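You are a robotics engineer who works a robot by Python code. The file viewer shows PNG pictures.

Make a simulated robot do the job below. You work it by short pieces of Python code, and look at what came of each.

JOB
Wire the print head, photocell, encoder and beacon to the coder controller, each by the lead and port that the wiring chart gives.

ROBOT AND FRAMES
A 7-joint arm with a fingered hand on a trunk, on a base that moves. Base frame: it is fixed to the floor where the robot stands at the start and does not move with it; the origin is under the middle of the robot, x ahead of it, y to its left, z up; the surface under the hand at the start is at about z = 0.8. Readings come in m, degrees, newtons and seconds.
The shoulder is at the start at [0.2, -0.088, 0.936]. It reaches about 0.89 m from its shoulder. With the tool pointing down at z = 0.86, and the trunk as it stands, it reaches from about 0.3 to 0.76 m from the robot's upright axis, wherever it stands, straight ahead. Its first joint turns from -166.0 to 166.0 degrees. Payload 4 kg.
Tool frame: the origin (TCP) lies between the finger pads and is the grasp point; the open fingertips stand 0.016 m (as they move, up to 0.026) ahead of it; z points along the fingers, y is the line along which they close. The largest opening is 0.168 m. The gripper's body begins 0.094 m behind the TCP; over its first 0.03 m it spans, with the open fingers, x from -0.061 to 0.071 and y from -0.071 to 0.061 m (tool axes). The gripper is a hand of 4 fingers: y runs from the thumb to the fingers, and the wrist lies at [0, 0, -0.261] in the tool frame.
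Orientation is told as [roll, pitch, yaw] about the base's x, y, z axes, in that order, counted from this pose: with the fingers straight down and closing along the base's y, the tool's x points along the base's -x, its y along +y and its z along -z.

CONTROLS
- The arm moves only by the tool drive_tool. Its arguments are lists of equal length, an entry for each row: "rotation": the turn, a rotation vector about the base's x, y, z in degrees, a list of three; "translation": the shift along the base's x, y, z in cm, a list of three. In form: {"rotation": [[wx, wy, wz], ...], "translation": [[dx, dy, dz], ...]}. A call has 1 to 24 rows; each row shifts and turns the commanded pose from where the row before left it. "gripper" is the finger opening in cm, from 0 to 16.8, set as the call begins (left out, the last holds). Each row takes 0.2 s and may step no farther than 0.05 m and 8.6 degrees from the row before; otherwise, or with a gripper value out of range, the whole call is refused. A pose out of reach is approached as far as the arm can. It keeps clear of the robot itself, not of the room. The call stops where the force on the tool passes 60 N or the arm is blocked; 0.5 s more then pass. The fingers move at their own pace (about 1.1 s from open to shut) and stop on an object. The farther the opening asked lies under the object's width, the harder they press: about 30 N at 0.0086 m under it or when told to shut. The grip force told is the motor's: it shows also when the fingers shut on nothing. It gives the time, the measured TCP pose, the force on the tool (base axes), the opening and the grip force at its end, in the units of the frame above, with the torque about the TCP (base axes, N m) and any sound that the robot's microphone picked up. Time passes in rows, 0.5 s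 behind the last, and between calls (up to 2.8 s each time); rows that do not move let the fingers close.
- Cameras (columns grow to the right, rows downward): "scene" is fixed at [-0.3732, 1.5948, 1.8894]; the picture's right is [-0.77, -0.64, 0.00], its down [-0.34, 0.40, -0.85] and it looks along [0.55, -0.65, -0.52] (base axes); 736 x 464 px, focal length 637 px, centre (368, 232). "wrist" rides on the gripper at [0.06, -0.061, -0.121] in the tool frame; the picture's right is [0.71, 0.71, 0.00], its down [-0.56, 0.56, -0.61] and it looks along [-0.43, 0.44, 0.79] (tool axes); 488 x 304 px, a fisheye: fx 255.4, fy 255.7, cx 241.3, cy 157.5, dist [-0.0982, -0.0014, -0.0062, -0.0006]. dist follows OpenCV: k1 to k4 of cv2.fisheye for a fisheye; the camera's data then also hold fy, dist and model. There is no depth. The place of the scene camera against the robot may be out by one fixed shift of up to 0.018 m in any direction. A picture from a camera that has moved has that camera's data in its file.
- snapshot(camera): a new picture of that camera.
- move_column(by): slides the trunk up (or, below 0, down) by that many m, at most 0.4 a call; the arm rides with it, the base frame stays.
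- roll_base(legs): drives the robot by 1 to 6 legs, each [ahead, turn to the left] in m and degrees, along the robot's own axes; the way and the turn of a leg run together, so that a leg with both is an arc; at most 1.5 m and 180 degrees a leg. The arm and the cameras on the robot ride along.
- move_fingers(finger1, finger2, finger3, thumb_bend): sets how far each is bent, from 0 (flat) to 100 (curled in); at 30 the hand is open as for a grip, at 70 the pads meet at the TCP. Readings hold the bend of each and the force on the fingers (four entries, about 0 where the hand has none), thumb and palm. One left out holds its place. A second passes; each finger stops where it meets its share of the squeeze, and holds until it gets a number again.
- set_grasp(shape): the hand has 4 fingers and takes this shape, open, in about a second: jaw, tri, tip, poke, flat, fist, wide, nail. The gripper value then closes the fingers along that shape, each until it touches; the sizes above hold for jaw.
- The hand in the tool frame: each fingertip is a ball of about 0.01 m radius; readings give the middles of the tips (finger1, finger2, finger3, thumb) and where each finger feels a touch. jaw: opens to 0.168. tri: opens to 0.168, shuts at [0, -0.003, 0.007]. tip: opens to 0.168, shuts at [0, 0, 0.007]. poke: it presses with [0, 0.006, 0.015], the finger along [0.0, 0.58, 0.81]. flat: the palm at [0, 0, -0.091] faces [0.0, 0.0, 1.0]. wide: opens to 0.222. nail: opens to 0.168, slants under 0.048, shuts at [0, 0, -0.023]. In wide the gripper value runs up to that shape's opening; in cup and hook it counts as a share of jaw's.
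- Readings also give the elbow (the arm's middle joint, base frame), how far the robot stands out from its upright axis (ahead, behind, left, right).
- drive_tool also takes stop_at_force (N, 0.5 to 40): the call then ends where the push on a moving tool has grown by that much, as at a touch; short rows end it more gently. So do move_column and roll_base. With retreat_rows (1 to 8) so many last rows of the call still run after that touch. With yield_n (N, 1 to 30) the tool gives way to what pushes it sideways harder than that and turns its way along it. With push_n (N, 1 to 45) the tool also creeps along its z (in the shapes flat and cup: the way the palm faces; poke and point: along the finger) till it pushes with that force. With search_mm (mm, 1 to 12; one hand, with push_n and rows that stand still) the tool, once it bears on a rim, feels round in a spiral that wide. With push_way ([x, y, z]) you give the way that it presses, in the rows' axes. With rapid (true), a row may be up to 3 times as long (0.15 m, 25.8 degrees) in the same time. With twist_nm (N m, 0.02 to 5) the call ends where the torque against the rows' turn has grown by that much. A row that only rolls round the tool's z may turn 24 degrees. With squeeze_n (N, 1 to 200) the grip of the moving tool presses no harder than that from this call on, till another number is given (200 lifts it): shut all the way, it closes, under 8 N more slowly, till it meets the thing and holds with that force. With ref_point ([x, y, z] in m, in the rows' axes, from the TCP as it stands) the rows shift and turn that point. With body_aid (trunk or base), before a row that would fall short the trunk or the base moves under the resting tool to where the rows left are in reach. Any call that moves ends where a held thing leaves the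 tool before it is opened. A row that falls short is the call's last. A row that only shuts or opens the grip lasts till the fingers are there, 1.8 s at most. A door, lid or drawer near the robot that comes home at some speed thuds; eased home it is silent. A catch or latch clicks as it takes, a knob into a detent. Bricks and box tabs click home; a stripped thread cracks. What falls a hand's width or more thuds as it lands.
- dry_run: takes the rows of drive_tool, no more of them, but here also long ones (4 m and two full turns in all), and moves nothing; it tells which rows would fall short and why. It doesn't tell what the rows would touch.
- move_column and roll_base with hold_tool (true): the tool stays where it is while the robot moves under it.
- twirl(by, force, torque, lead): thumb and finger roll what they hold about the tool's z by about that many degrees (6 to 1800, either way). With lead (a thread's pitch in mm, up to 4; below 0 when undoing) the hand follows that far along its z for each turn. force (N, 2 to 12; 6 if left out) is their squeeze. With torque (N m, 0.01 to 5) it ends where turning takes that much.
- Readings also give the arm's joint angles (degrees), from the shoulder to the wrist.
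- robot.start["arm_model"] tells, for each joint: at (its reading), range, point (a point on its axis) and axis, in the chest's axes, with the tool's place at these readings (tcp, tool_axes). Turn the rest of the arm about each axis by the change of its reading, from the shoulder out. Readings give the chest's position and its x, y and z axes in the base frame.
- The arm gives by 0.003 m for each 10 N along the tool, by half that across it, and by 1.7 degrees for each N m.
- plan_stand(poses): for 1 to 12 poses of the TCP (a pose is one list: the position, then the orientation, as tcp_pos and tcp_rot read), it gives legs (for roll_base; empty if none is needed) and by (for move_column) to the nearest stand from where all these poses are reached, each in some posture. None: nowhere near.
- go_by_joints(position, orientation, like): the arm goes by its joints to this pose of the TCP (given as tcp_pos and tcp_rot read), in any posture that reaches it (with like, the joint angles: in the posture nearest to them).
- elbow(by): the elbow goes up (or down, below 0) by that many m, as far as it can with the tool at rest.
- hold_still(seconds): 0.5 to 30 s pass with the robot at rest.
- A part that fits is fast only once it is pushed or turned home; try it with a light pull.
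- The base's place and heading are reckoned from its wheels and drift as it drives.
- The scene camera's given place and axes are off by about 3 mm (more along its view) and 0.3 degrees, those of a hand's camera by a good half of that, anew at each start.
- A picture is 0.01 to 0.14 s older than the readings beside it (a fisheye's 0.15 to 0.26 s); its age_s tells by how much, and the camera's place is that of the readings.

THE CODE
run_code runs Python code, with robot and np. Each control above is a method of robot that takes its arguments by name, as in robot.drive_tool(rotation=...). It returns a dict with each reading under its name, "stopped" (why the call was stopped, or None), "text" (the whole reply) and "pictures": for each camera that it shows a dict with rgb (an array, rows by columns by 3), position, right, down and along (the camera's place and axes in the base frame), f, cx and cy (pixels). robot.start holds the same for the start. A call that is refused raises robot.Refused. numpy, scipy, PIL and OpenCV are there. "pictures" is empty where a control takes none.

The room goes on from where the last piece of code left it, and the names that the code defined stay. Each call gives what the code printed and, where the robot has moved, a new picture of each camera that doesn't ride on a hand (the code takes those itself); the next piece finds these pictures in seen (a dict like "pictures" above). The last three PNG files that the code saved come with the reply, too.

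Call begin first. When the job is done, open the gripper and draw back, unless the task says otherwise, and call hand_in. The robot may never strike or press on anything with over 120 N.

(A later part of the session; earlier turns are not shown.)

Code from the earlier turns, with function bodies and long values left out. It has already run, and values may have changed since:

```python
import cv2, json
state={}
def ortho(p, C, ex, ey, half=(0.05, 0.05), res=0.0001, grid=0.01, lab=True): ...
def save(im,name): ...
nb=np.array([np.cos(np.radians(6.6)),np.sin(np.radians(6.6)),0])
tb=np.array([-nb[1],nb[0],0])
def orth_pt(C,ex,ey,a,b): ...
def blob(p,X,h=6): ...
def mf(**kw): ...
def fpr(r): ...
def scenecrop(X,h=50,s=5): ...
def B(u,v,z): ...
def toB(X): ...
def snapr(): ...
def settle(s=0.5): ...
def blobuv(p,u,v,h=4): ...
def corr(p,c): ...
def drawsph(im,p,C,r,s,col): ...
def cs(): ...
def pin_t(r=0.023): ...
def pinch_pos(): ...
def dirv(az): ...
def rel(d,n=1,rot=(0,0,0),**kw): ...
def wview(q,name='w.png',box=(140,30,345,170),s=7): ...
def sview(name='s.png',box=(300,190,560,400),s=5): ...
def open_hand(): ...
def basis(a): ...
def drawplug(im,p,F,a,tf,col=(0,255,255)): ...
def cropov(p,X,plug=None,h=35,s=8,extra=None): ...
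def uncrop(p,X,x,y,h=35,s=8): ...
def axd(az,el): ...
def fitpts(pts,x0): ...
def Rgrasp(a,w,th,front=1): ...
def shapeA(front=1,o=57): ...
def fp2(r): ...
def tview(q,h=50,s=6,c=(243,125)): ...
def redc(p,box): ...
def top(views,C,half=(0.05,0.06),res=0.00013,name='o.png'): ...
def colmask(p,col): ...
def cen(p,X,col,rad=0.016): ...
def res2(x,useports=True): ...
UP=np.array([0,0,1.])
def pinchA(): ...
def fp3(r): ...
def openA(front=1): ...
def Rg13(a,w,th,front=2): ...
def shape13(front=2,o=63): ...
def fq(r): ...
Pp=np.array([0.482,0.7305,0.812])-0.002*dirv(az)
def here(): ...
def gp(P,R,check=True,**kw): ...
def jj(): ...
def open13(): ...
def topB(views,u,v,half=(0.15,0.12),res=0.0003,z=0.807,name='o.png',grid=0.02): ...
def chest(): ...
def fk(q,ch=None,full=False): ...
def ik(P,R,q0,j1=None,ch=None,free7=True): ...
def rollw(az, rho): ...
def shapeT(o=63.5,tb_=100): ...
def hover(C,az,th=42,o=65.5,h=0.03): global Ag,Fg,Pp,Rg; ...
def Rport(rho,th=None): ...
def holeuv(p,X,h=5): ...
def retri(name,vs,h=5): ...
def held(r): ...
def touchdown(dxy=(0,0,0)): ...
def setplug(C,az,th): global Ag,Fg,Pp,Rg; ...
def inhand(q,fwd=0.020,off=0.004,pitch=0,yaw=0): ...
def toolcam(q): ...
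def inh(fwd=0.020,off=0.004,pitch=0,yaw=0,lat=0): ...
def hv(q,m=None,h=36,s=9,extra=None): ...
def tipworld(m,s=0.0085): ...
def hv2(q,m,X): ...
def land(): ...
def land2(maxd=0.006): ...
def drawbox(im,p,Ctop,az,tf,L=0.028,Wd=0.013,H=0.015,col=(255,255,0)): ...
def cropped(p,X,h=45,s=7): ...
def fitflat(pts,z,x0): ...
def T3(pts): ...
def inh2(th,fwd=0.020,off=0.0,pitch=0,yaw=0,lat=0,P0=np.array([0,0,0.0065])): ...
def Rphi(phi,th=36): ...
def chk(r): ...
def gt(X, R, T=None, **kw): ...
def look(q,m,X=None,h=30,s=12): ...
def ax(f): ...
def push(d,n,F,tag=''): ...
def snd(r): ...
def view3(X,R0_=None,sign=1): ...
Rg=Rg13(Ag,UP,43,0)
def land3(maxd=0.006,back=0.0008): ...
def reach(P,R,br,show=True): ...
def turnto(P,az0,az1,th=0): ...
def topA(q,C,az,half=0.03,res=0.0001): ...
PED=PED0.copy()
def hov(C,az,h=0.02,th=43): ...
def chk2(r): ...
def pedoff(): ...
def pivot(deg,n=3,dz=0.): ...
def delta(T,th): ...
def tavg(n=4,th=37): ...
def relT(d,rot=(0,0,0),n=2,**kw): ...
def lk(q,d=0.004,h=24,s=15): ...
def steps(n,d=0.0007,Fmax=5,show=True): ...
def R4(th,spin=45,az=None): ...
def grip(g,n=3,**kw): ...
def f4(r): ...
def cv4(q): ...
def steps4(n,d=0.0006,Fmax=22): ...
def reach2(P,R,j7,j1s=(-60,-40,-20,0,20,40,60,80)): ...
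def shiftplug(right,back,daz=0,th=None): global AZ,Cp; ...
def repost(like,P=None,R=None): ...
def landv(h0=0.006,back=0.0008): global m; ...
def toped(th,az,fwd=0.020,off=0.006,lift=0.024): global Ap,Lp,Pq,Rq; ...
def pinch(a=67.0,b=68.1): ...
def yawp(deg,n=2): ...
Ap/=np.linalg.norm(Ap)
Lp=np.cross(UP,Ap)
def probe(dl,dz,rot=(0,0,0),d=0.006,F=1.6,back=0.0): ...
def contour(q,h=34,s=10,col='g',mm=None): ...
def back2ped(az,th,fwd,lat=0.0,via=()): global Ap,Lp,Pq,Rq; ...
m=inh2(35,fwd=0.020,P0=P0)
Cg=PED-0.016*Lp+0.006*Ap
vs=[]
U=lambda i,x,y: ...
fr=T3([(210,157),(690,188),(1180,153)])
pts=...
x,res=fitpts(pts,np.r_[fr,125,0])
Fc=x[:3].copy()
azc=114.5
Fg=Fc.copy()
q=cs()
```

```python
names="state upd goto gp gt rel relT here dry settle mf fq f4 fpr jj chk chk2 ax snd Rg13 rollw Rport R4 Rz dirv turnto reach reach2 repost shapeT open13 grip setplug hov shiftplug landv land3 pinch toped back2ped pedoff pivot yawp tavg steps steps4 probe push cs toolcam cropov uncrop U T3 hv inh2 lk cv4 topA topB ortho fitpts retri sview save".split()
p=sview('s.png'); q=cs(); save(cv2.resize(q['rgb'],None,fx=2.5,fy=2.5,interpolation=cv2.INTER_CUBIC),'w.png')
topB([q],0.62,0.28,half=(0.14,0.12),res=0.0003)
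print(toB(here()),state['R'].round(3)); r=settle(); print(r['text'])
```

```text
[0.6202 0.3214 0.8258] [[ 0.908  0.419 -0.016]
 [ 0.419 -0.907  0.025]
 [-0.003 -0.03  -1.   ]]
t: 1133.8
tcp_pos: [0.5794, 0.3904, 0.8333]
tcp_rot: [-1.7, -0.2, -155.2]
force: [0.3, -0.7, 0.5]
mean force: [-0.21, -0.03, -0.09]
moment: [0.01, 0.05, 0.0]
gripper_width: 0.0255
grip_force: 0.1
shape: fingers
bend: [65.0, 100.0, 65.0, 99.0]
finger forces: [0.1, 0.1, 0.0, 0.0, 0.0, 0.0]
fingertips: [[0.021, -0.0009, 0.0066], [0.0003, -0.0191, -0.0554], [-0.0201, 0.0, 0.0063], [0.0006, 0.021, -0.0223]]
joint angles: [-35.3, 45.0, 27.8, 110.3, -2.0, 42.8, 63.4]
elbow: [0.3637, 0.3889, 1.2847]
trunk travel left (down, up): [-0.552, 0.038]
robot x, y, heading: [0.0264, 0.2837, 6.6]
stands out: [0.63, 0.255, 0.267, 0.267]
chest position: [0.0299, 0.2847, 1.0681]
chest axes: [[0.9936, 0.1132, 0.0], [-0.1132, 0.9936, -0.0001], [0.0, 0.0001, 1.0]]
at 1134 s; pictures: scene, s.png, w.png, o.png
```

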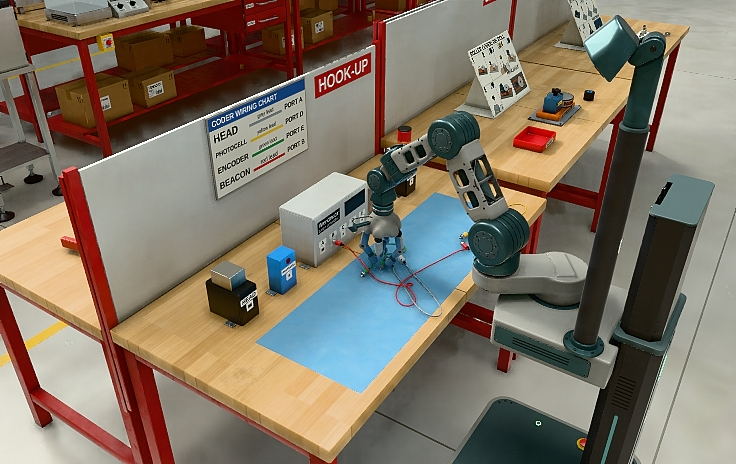

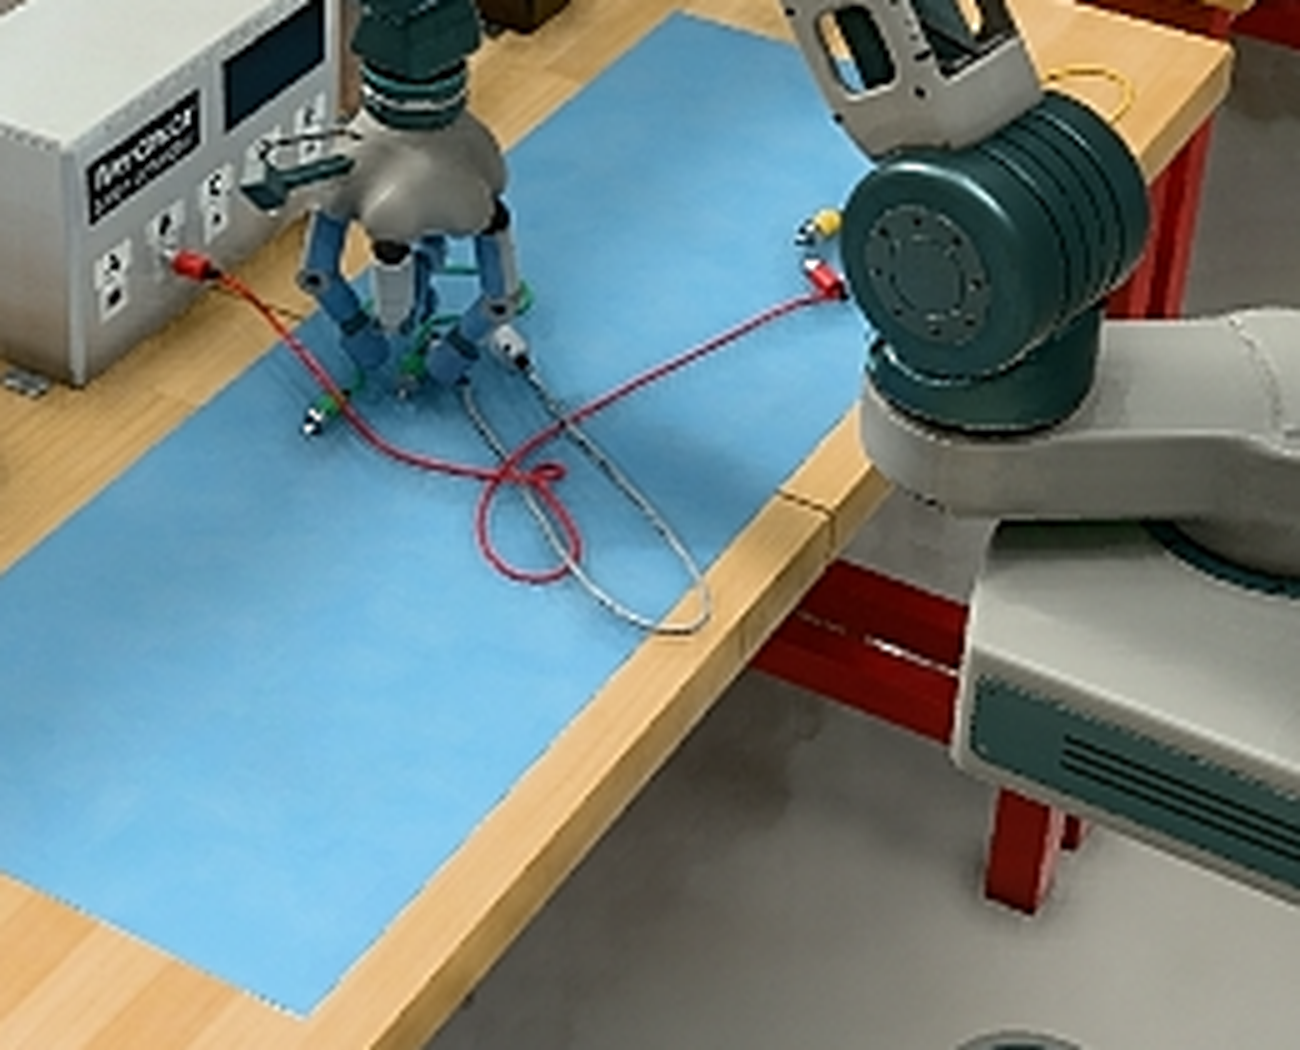

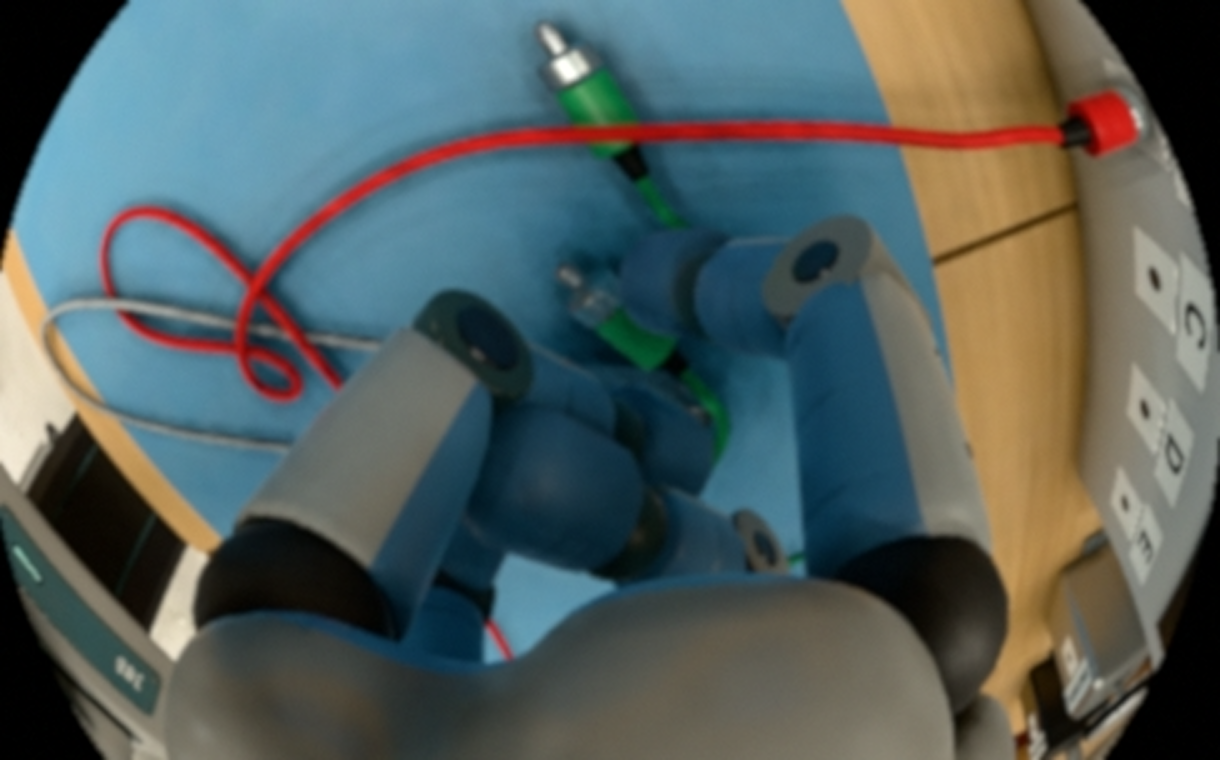

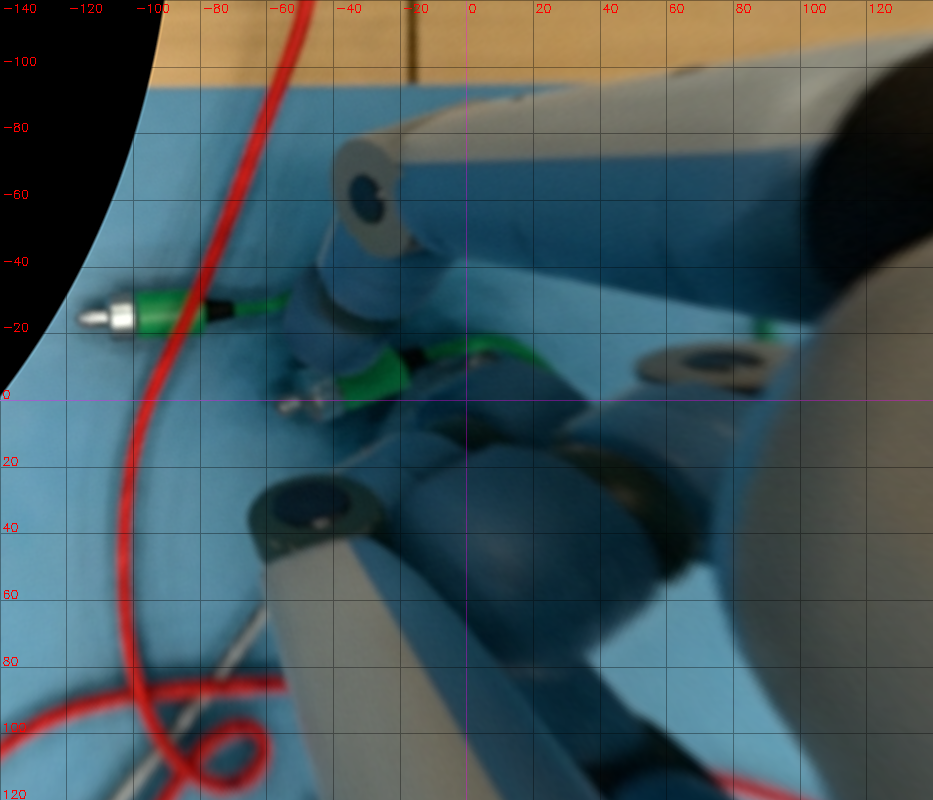

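```python
print(robot.start['arm_model'])
az,t=shiftplug(0.8,0,0); print(az,t,toB(Pp))
q=landv()
```

```text
{'at': [32.21, -77.01, -7.83, 72.58, -0.04, 115.16, -45.17], 'range': [[-164.0, 164.0], [-135.0, 135.0], [-84.0, 118.0], [2.0, 147.0], [-84.0, 84.0], [-115.0, 115.0], [-172.0, 172.0]], 'point': [[0.06, 0.0, -0.1597], [0.2004, -0.0885, -0.0797], [0.2004, -0.0885, 0.0001], [0.2004, -0.0886, 0.2648], [0.3252, 0.0354, 0.3875], [0.3733, 0.0831, 0.4195], [0.3734, 0.0832, 0.3495]], 'axis': [[0.0, 0.0, -1.0], [0.0, 0.0, -1.0], [-0.7046, 0.7096, 0.0], [-0.7046, 0.7096, 0.0], [0.3027, 0.3006, -0.9044], [-0.705, 0.7092, -0.0002], [0.0013, 0.0009, -1.0]], 'slides': [False, False, False, False, False, False, False], 'tcp': [0.3736, 0.0834, 0.1587], 'tool_axes': [[-1.0, 0.0, -0.0013], [0.0, 1.0, 0.0009], [0.0013, 0.0009, -1.0]]}
114.5 2.0 [0.6261 0.3086 0.8105]
t=1138.1 f1=(21.0,6.6) f3=(-21.0,6.1) F=0.0,0.2 oth=0.1,0.0 grip=0.3 ext=[0.6, -0.2, -0.4] touch=None,None stopped in row 11: the force on the tool changed by as much as was asked; the commanded pose now lies on the row's line, as far along as the tool got
t=1139.2 f1=(21.0,6.6) f3=(-20.2,6.2) F=0.0,0.0 oth=0.0,0.0 grip=0.0 ext=[0.4, -0.2, -0.1] touch=None,None 
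landed [-0.6 -0.9  0.3]
at 1139 s; pictures: scene, c.png
```

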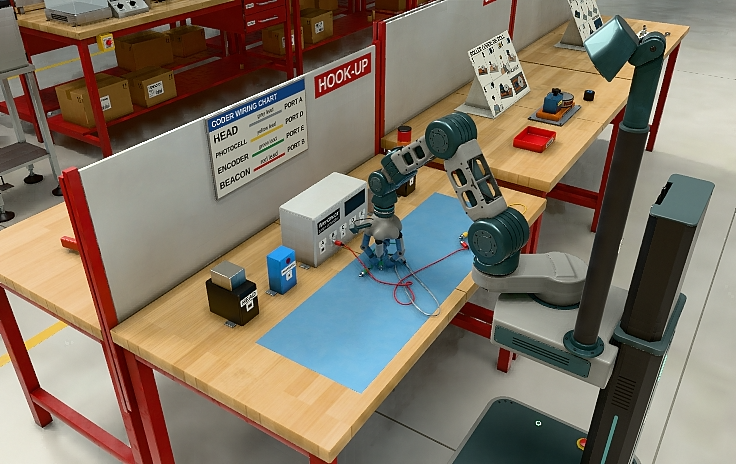

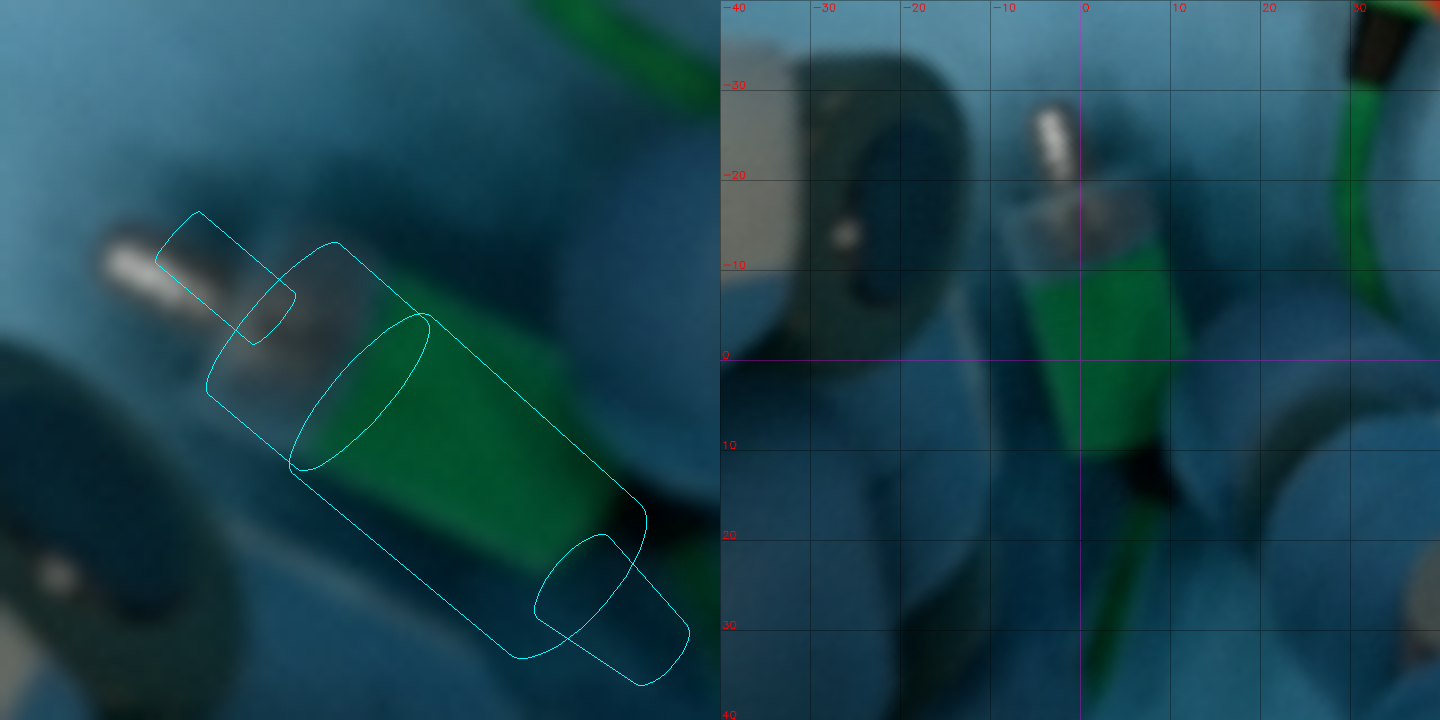

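```python
im=cv2.resize(q['rgb'][60:260,140:340],None,fx=5,fy=5,interpolation=cv2.INTER_CUBIC)
im=(255*(im/255.)**0.6).astype(np.uint8); save(im,'w.png')
p=sview('s.png',box=(340,230,430,300),s=12)
```

```text
at 1139 s; pictures: w.png, s.png
```

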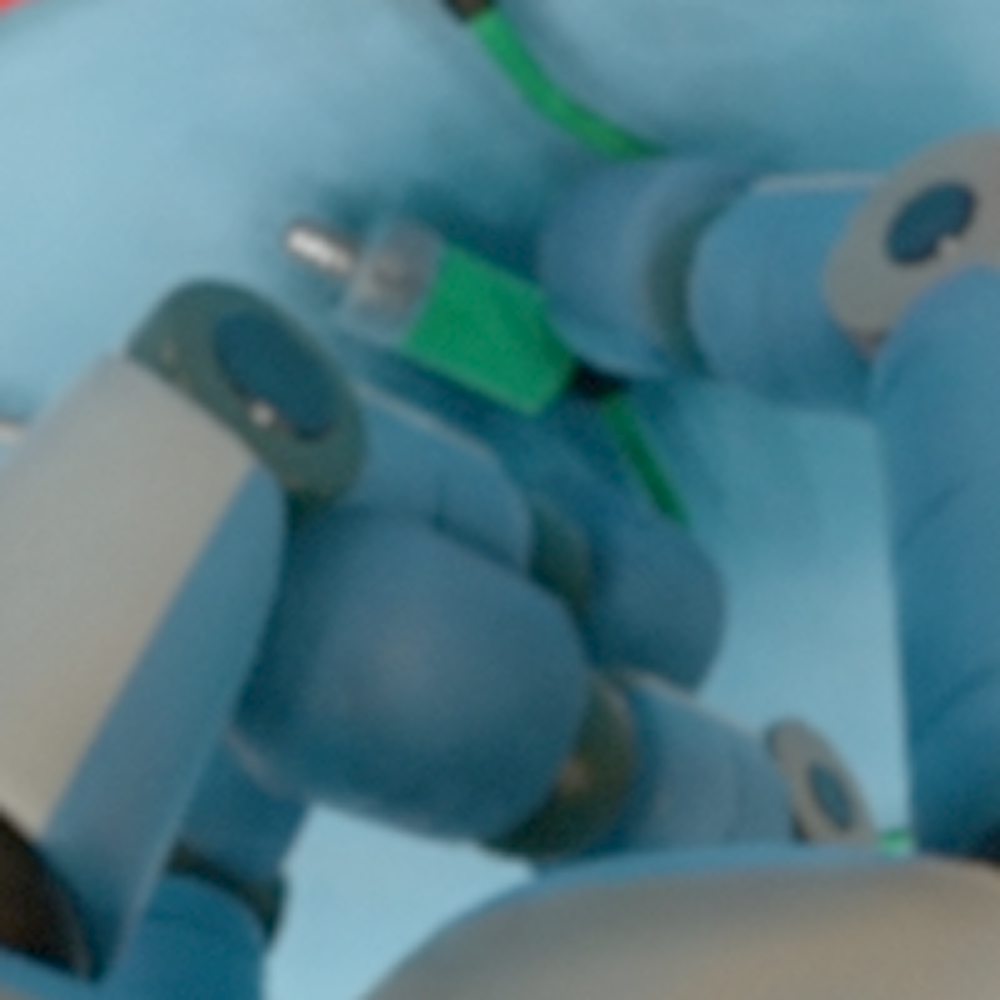

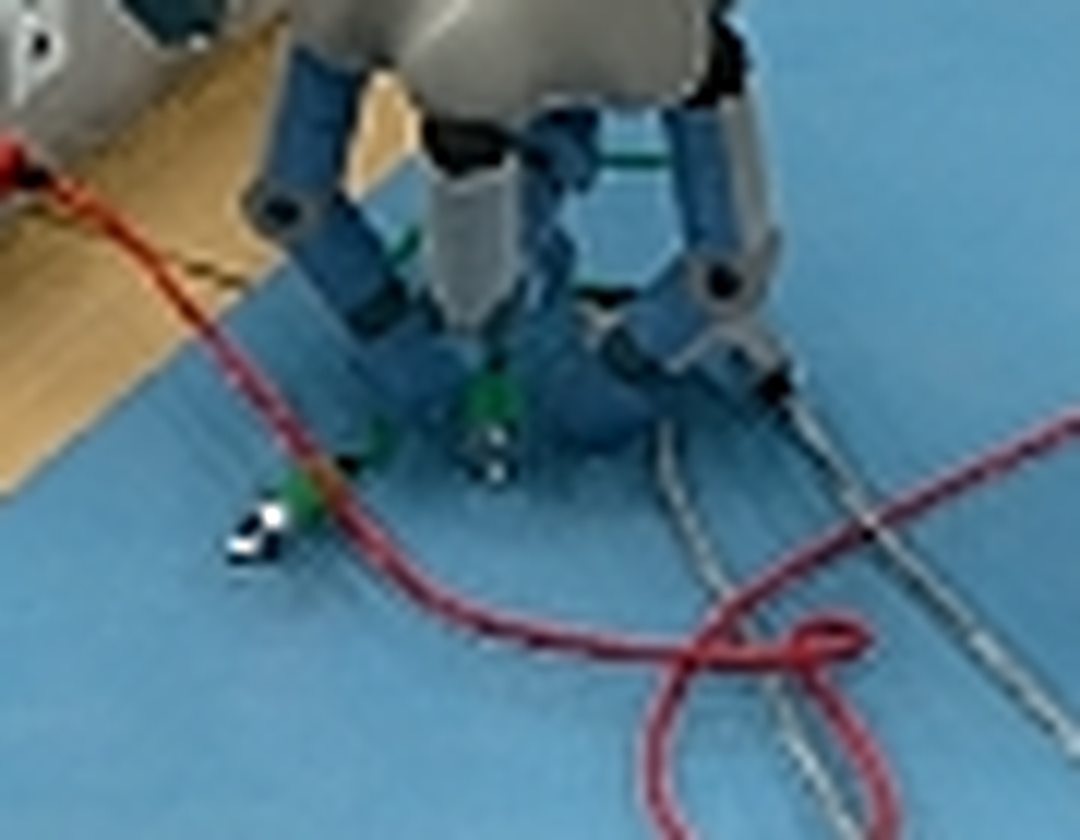

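```python
az,t=shiftplug(2.0,-1.0,11)
gp(Pp+[0,0,0.0005],Rg,step=0.003,rstep=4)
r=pinch(66.8,68.1)
r=rel([0,0,0.004],n=2); chk2(r); r=rel([0,0,0.026],n=4); chk2(r); q=cs()
m=inh2(2,fwd=0.020,off=0.0035)
save(np.hstack([hv(q,m,h=40,s=9),cv2.resize(ortho(q,PED,-tb,-nb,half=(0.06,0.06),res=0.0002),(720,720))]),'c.png')
```

```text
t=1141.1 f1=(18.0,7.6) f3=(-18.4,6.7) F=0.1,0.0 oth=0.1,0.0 grip=0.0 ext=[0.5, 0.9, 0.0] touch=None,None 
t=1142.4 f1=(13.6,6.8) f3=(-13.3,7.5) F=1.8,3.0 oth=0.0,0.0 grip=2.5 ext=[-0.9, -1.3, 1.7] touch=[0.0062, 0.0003, 0.0096],[-0.0064, 0.0009, 0.0108] 
t=1143.3 f1=(13.6,6.8) f3=(-13.9,7.6) F=0.4,0.4 oth=0.0,0.0 grip=0.4 ext=[-0.5, -0.8, 0.4] touch=[0.0068, -0.0001, 0.0104],[-0.0062, -0.0001, 0.0109] 
t=1144.3 f1=(13.1,6.5) f3=(-13.7,6.6) F=0.0,0.1 oth=0.0,0.0 grip=0.1 ext=[-0.2, 0.0, 0.4] touch=None,None stopped in row 3: the held thing left the tool; the commanded pose is now the measured one
Traceback (most recent call last):
  File "code176", line 4, in <module>
    r=rel([0,0,0.004],n=2); chk2(r); r=rel([0,0,0.026],n=4); chk2(r); q=cs()
                                                             ~~~~^^^
  File "code125", line 10, in chk2
    if min(r['finger forces'][0],r['finger forces'][2])<0.4: raise RuntimeError('grip lost')
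                                                             ^^^^^^^^^^^^^^^^^^^^^^^^^^^^^^^
RuntimeError: grip lost
at 1144 s; pictures: scene
```

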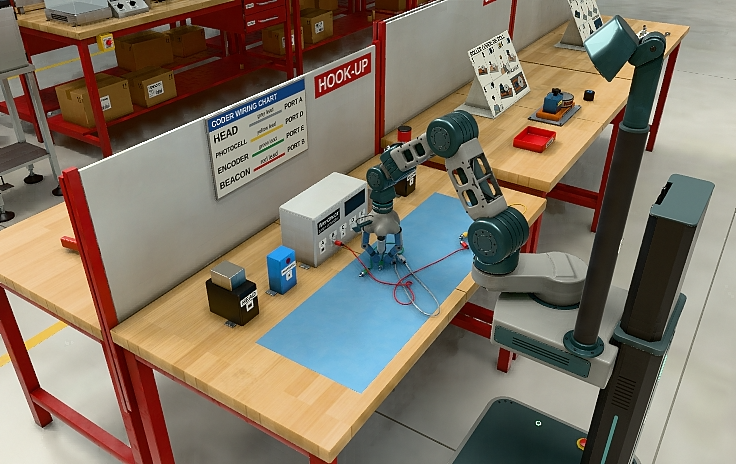

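```python
r=mf(finger1=65,finger3=65); r=rel([0,0,0.02],n=2); settle(); q=cs(); jj()
br=lambda im,g=0.65:(255*(im/255.)**g).astype(np.uint8)
save(br(np.hstack([cv2.resize(topA(q,Fg-0.018*Ag,az,0.04),(720,720)),cv2.resize(ortho(q,PED,-tb,-nb,half=(0.06,0.06),res=0.0002),(720,720))])),'c.png')
```

```text
J [-32.2, 42.4, 26.0, 108.6, -2.5, 46.8, 52.6] elbow [0.3642, 0.3834, 1.2891] pinchB [0.6275 0.3118 0.8447]
at 1146 s; pictures: scene, c.png
```

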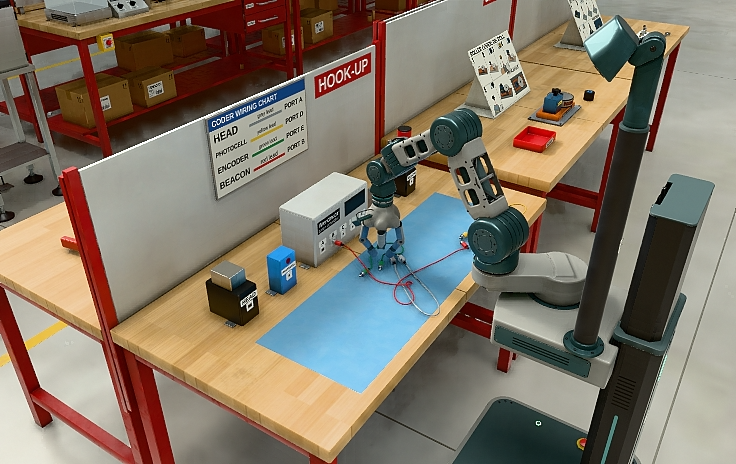

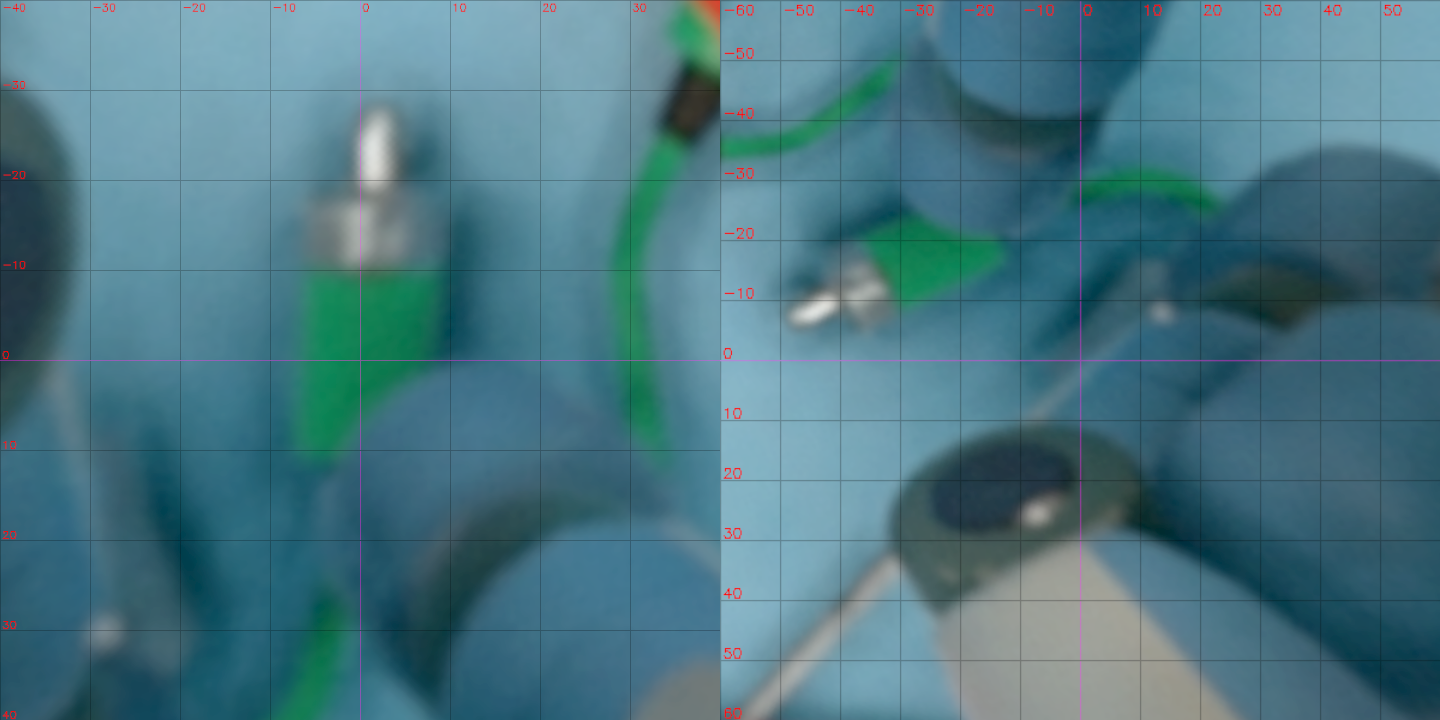

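```python
az,t=shiftplug(1.2,-3.0,-1.5)
gp(Pp+[0,0,0.02],Rg,step=0.01); r=mf(finger1=66,finger3=66)
gp(Pp+[0,0,0.004],Rg,step=0.004); land3(0.007,0.0004)
r=pinch(67.0,68.2)
print('z',np.round((here()-Pp)*1000,1))
```

```text
t=1152.4 f1=(17.6,6.7) f3=(-18.6,6.4) F=0.9,0.9 oth=0.1,0.1 grip=1.3 ext=[0.1, -0.9, 1.6] touch=[0.0181, 0.0058, 0.0183],[-0.0181, 0.0053, 0.0178] stopped in row 11: the force on the tool changed by as much as was asked; the commanded pose now lies on the row's line, as far along as the tool got
t=1154.0 f1=(17.6,6.7) f3=(-18.6,6.4) F=0.0,2.1 oth=0.0,0.0 grip=1.5 ext=[-1.1, -0.3, 1.4] touch=None,[-0.0181, 0.0059, 0.0179] 
t=1154.7 f1=(18.7,7.5) f3=(-18.7,5.4) F=0.2,0.0 oth=0.0,0.0 grip=0.0 ext=[0.3, -0.4, -0.2] touch=None,None 
landed [-0.9 -0.8  0.3]
t=1155.6 f1=(16.2,7.2) f3=(-15.1,6.4) F=0.0,0.2 oth=0.0,0.1 grip=0.0 ext=[0.1, -0.2, -0.2] touch=None,None 
t=1156.9 f1=(14.4,6.0) f3=(-13.9,7.1) F=3.4,3.3 oth=0.0,0.0 grip=3.2 ext=[1.0, 0.7, 1.1] touch=[0.007, -0.0007, 0.0107],[-0.0078, 0.0008, 0.0102] 
z [ 1.4 -0.3  1. ]
at 1157 s; pictures: scene
```

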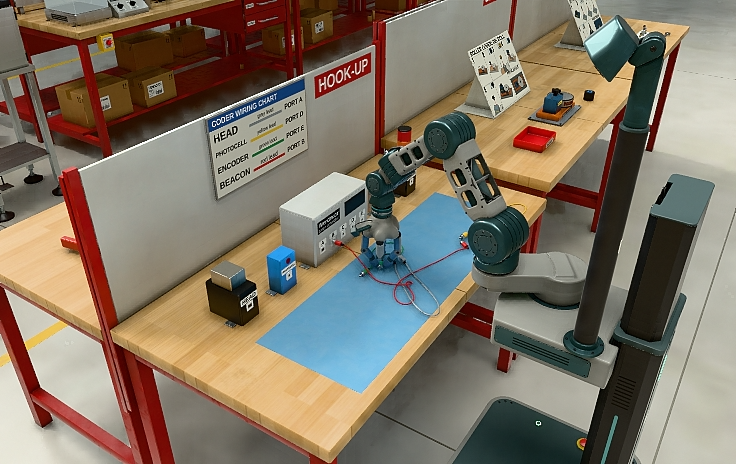

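```python
r=rel([0,0,0.004],n=2); chk2(r); r=rel([0,0,0.026],n=4); chk2(r); q=cs()
m=inh2(2,fwd=0.017,off=0.0045)
save(br(np.hstack([hv(q,m,h=40,s=9),cv2.resize(ortho(q,PED,-tb,-nb,half=(0.06,0.06),res=0.0002),(720,720))])),'c.png')
```

```text
t=1157.7 f1=(11.1,3.4) f3=(-16.6,5.8) F=2.4,2.4 oth=0.1,0.1 grip=2.2 ext=[1.1, -0.8, 0.4] touch=[0.0039, 0.0005, 0.0067],[-0.0097, 0.0009, 0.0075] 
t=1159.1 f1=(11.1,3.4) f3=(-16.6,5.8) F=2.4,2.5 oth=0.0,0.0 grip=2.6 ext=[-0.5, 0.0, 0.5] touch=[0.0037, -0.0006, 0.0075],[-0.0096, 0.0004, 0.0078]
at 1159 s; pictures: scene, c.png
```

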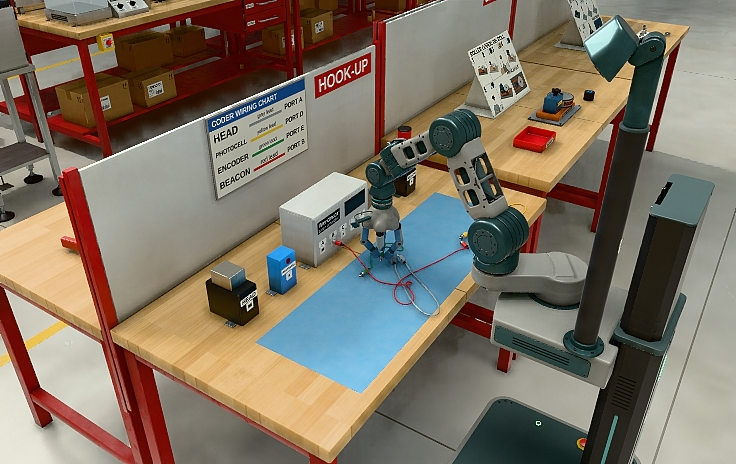

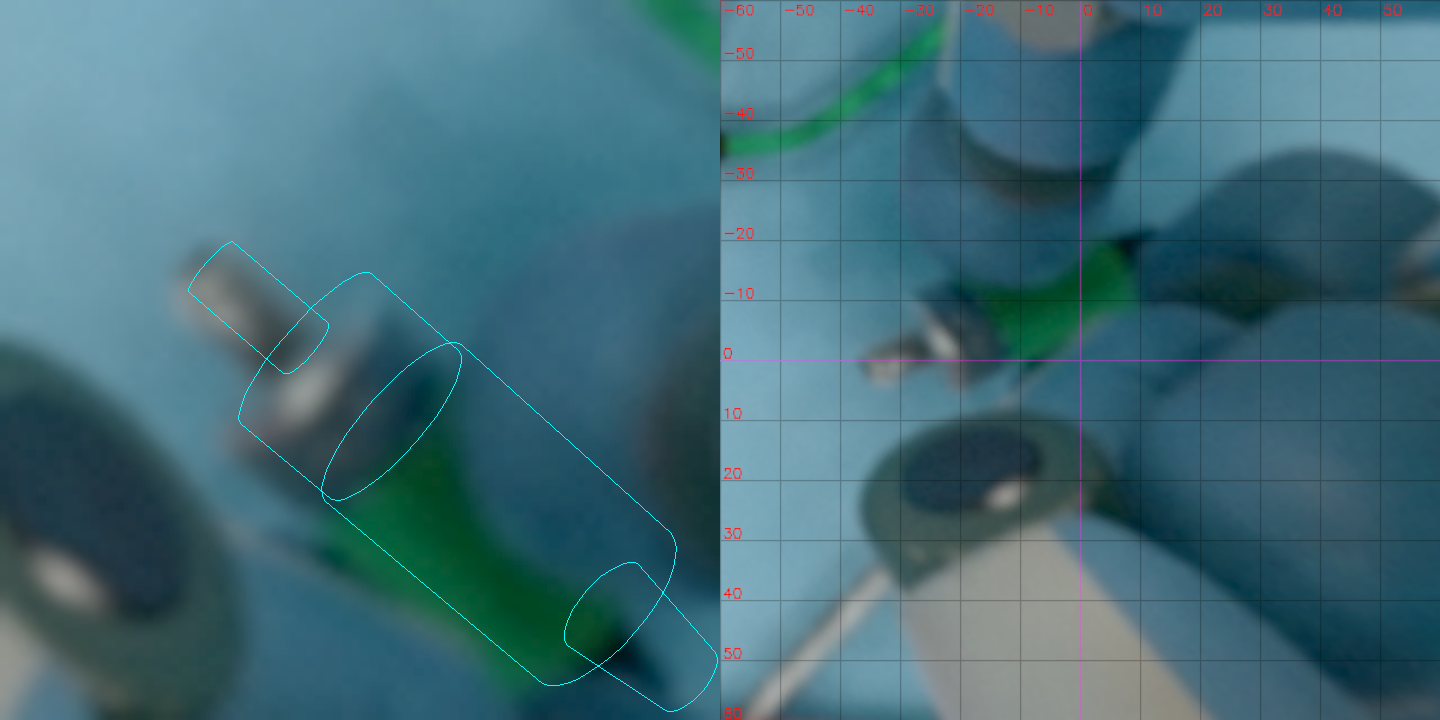

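```python
path=[(0.632,0.27,150),(0.635,0.20,190),(0.64,0.12,235),(0.65,0.03,270),(0.655,-0.06,277)]
for u,v,a in path:
    r=gp(B(u,v,0.842),Rg13(dirv(a),UP,2,0),step=0.02,rstep=7); chk2(r)
jj(); p=sview('s.png',box=(320,170,520,330),s=6)
```

```text
t=1160.4 f1=(11.1,3.4) f3=(-16.6,5.8) F=2.4,2.4 oth=0.0,0.0 grip=2.5 ext=[-0.4, -0.1, -0.2] touch=[0.0039, -0.0001, 0.0068],[-0.0099, 0.0006, 0.0084] 
t=1162.0 f1=(11.1,3.4) f3=(-16.6,5.8) F=2.4,2.4 oth=0.1,0.1 grip=2.2 ext=[-0.2, -0.2, -0.6] touch=[0.0035, -0.0002, 0.0065],[-0.0102, 0.0013, 0.0084] 
t=1163.9 f1=(11.1,3.4) f3=(-16.6,5.8) F=2.4,2.4 oth=0.0,0.0 grip=2.4 ext=[0.7, 1.0, 0.2] touch=[0.0046, 0.0002, 0.0067],[-0.0094, 0.0009, 0.0073] 
t=1165.5 f1=(11.1,3.4) f3=(-16.6,5.8) F=2.3,2.3 oth=0.1,0.0 grip=2.2 ext=[-0.2, 0.4, -0.6] touch=[0.004, 0.0004, 0.0067],[-0.0103, -0.0004, 0.0087] 
t=1167.0 f1=(11.1,3.4) f3=(-16.6,5.8) F=2.4,2.3 oth=0.1,0.0 grip=1.9 ext=[-0.1, -0.9, -0.3] touch=[0.004, -0.0005, 0.0072],[-0.0098, 0.001, 0.0076] 
J [18.6, 17.4, 43.3, 79.3, 2.8, 56.2, -128.5] elbow [0.4296, 0.153, 1.2347] pinchB [ 0.6531 -0.0613  0.8424]
at 1167 s; pictures: scene, s.png
```

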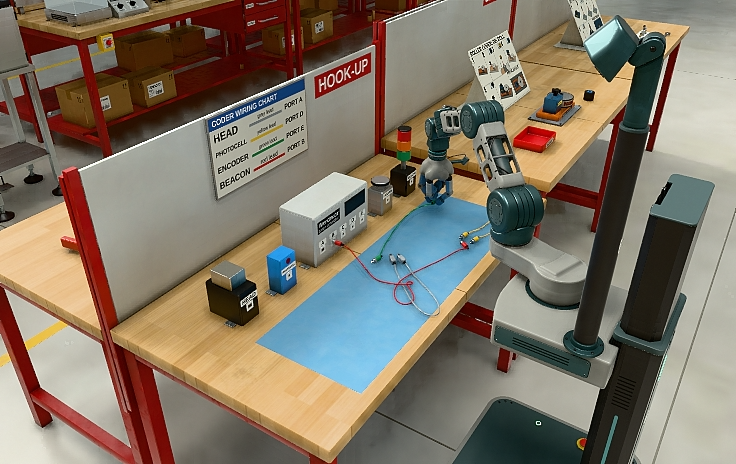

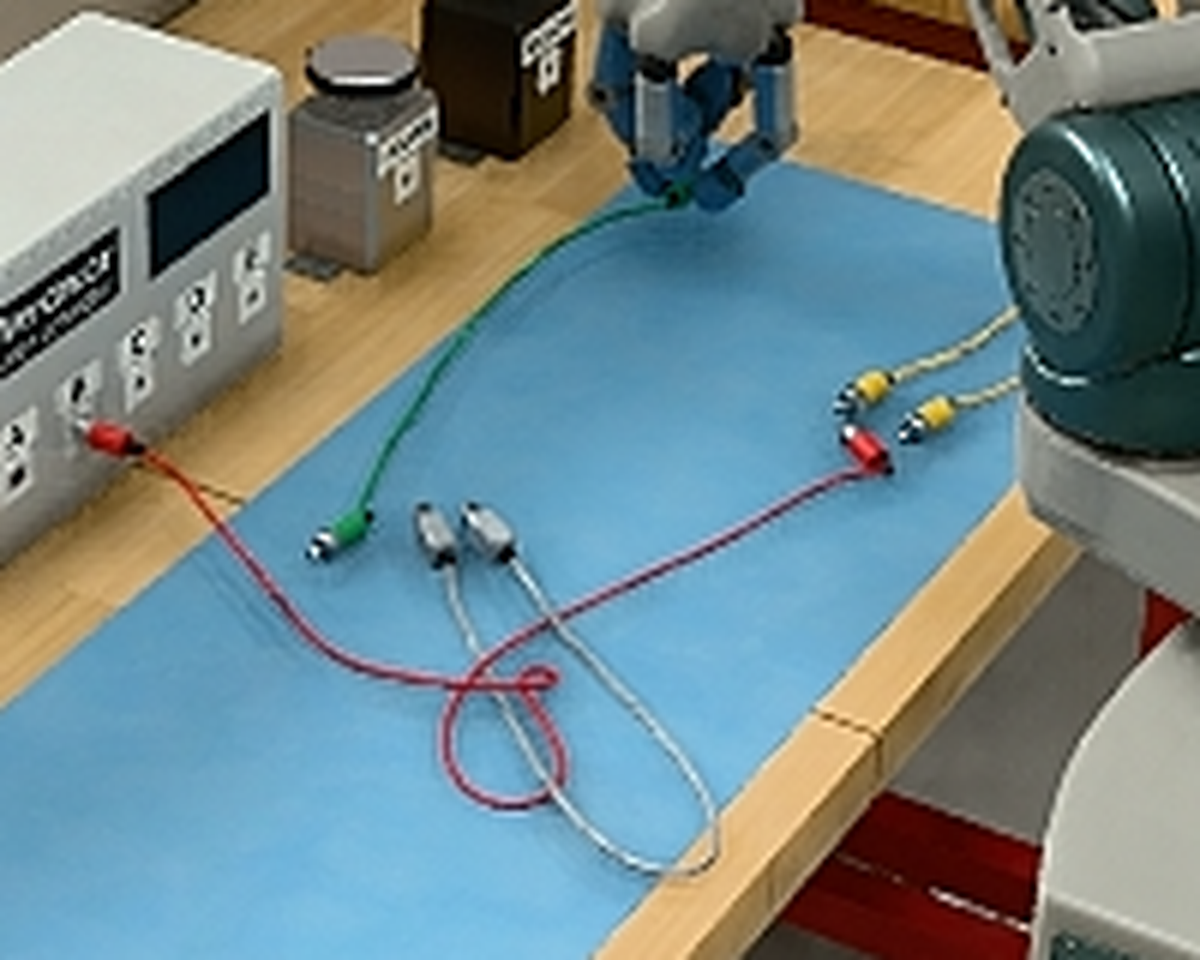

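```python
Rr=Rg13(dirv(277),UP,2,0)
r=gp(B(0.652,-0.125,0.825),Rr,step=0.015); chk2(r)
r=gp(B(0.652,-0.128,0.817),Rr,step=0.005); r=rel([0,0,-0.005],n=8,stop_at_force=1.6); fq(r)
r=mf(finger1=65,finger3=65); r=rel([0,0,0.06],n=3); jj(); p=sview('s.png',box=(320,170,520,330),s=6)
```

```text
t=1171.8 f1=(11.1,3.4) f3=(-16.6,5.8) F=2.1,2.1 oth=0.1,0.0 grip=1.7 ext=[-0.1, 0.7, 0.2] touch=[0.0039, 0.0001, 0.0077],[-0.0098, -0.0007, 0.008] 
t=1174.6 f1=(11.1,3.4) f3=(-16.6,5.8) F=2.2,2.2 oth=0.0,0.0 grip=1.6 ext=[-0.2, -0.1, -0.2] touch=[0.0035, -0.0004, 0.0087],[-0.0101, -0.0002, 0.008] 
J [26.0, 13.5, 48.9, 63.0, 4.0, 66.7, -133.7] elbow [0.4299, 0.1134, 1.211] pinchB [ 0.6528 -0.1276  0.8723]
at 1177 s; pictures: scene, s.png
```

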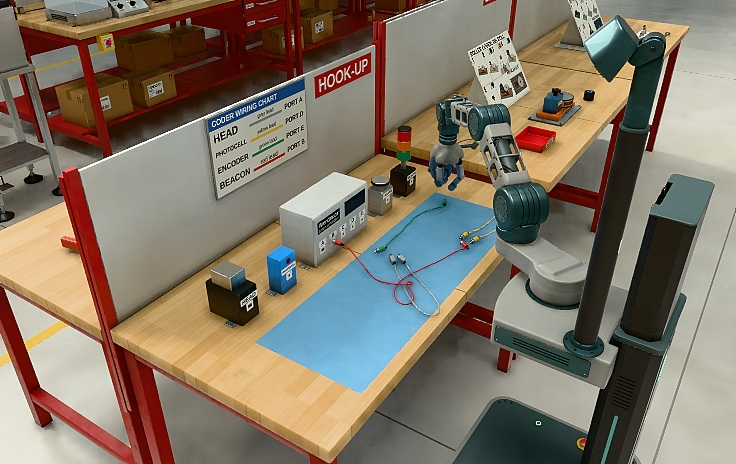

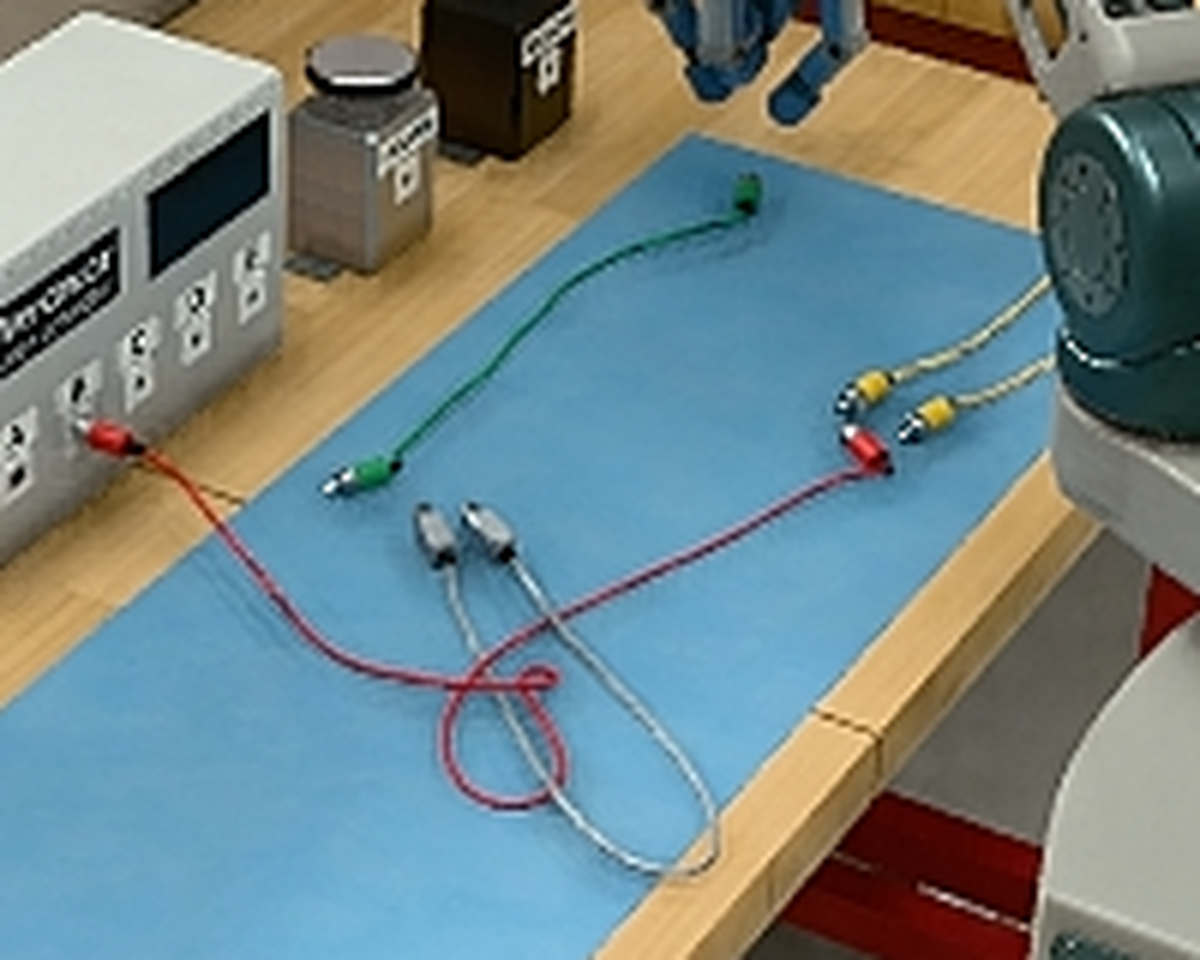

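```python
for u,v,a in [(0.63,0.0,220),(0.62,0.12,160),(0.62,0.20,110)]:
    gp(B(u,v,0.875),Rg13(dirv(a),UP,2,0),step=0.04,rstep=8)
settle(); q1=cs(); jj()
gp(B(0.575,0.235,0.87),Rg13(dirv(100),UP,2,0),step=0.03,rstep=8); settle(); q2=cs(); jj()
topB([q1,q2],0.635,0.27,half=(0.07,0.08),res=0.0002,z=0.807,grid=0.01)
topB([q1,q2],0.60,0.28,half=(0.04,0.04),res=0.00012,z=0.8165,grid=0.01,name='o2.png')
```

```text
J [-23.0, 46.9, 22.3, 106.7, -2.1, 51.8, 54.3] elbow [0.3611, 0.3336, 1.2939] pinchB [0.619  0.1981 0.8751]
J [-28.8, 52.6, 15.3, 118.7, -3.2, 46.6, 64.6] elbow [0.3232, 0.3559, 1.3115] pinchB [0.5765 0.2363 0.8705]
at 1185 s; pictures: scene, o.png, o2.png
```

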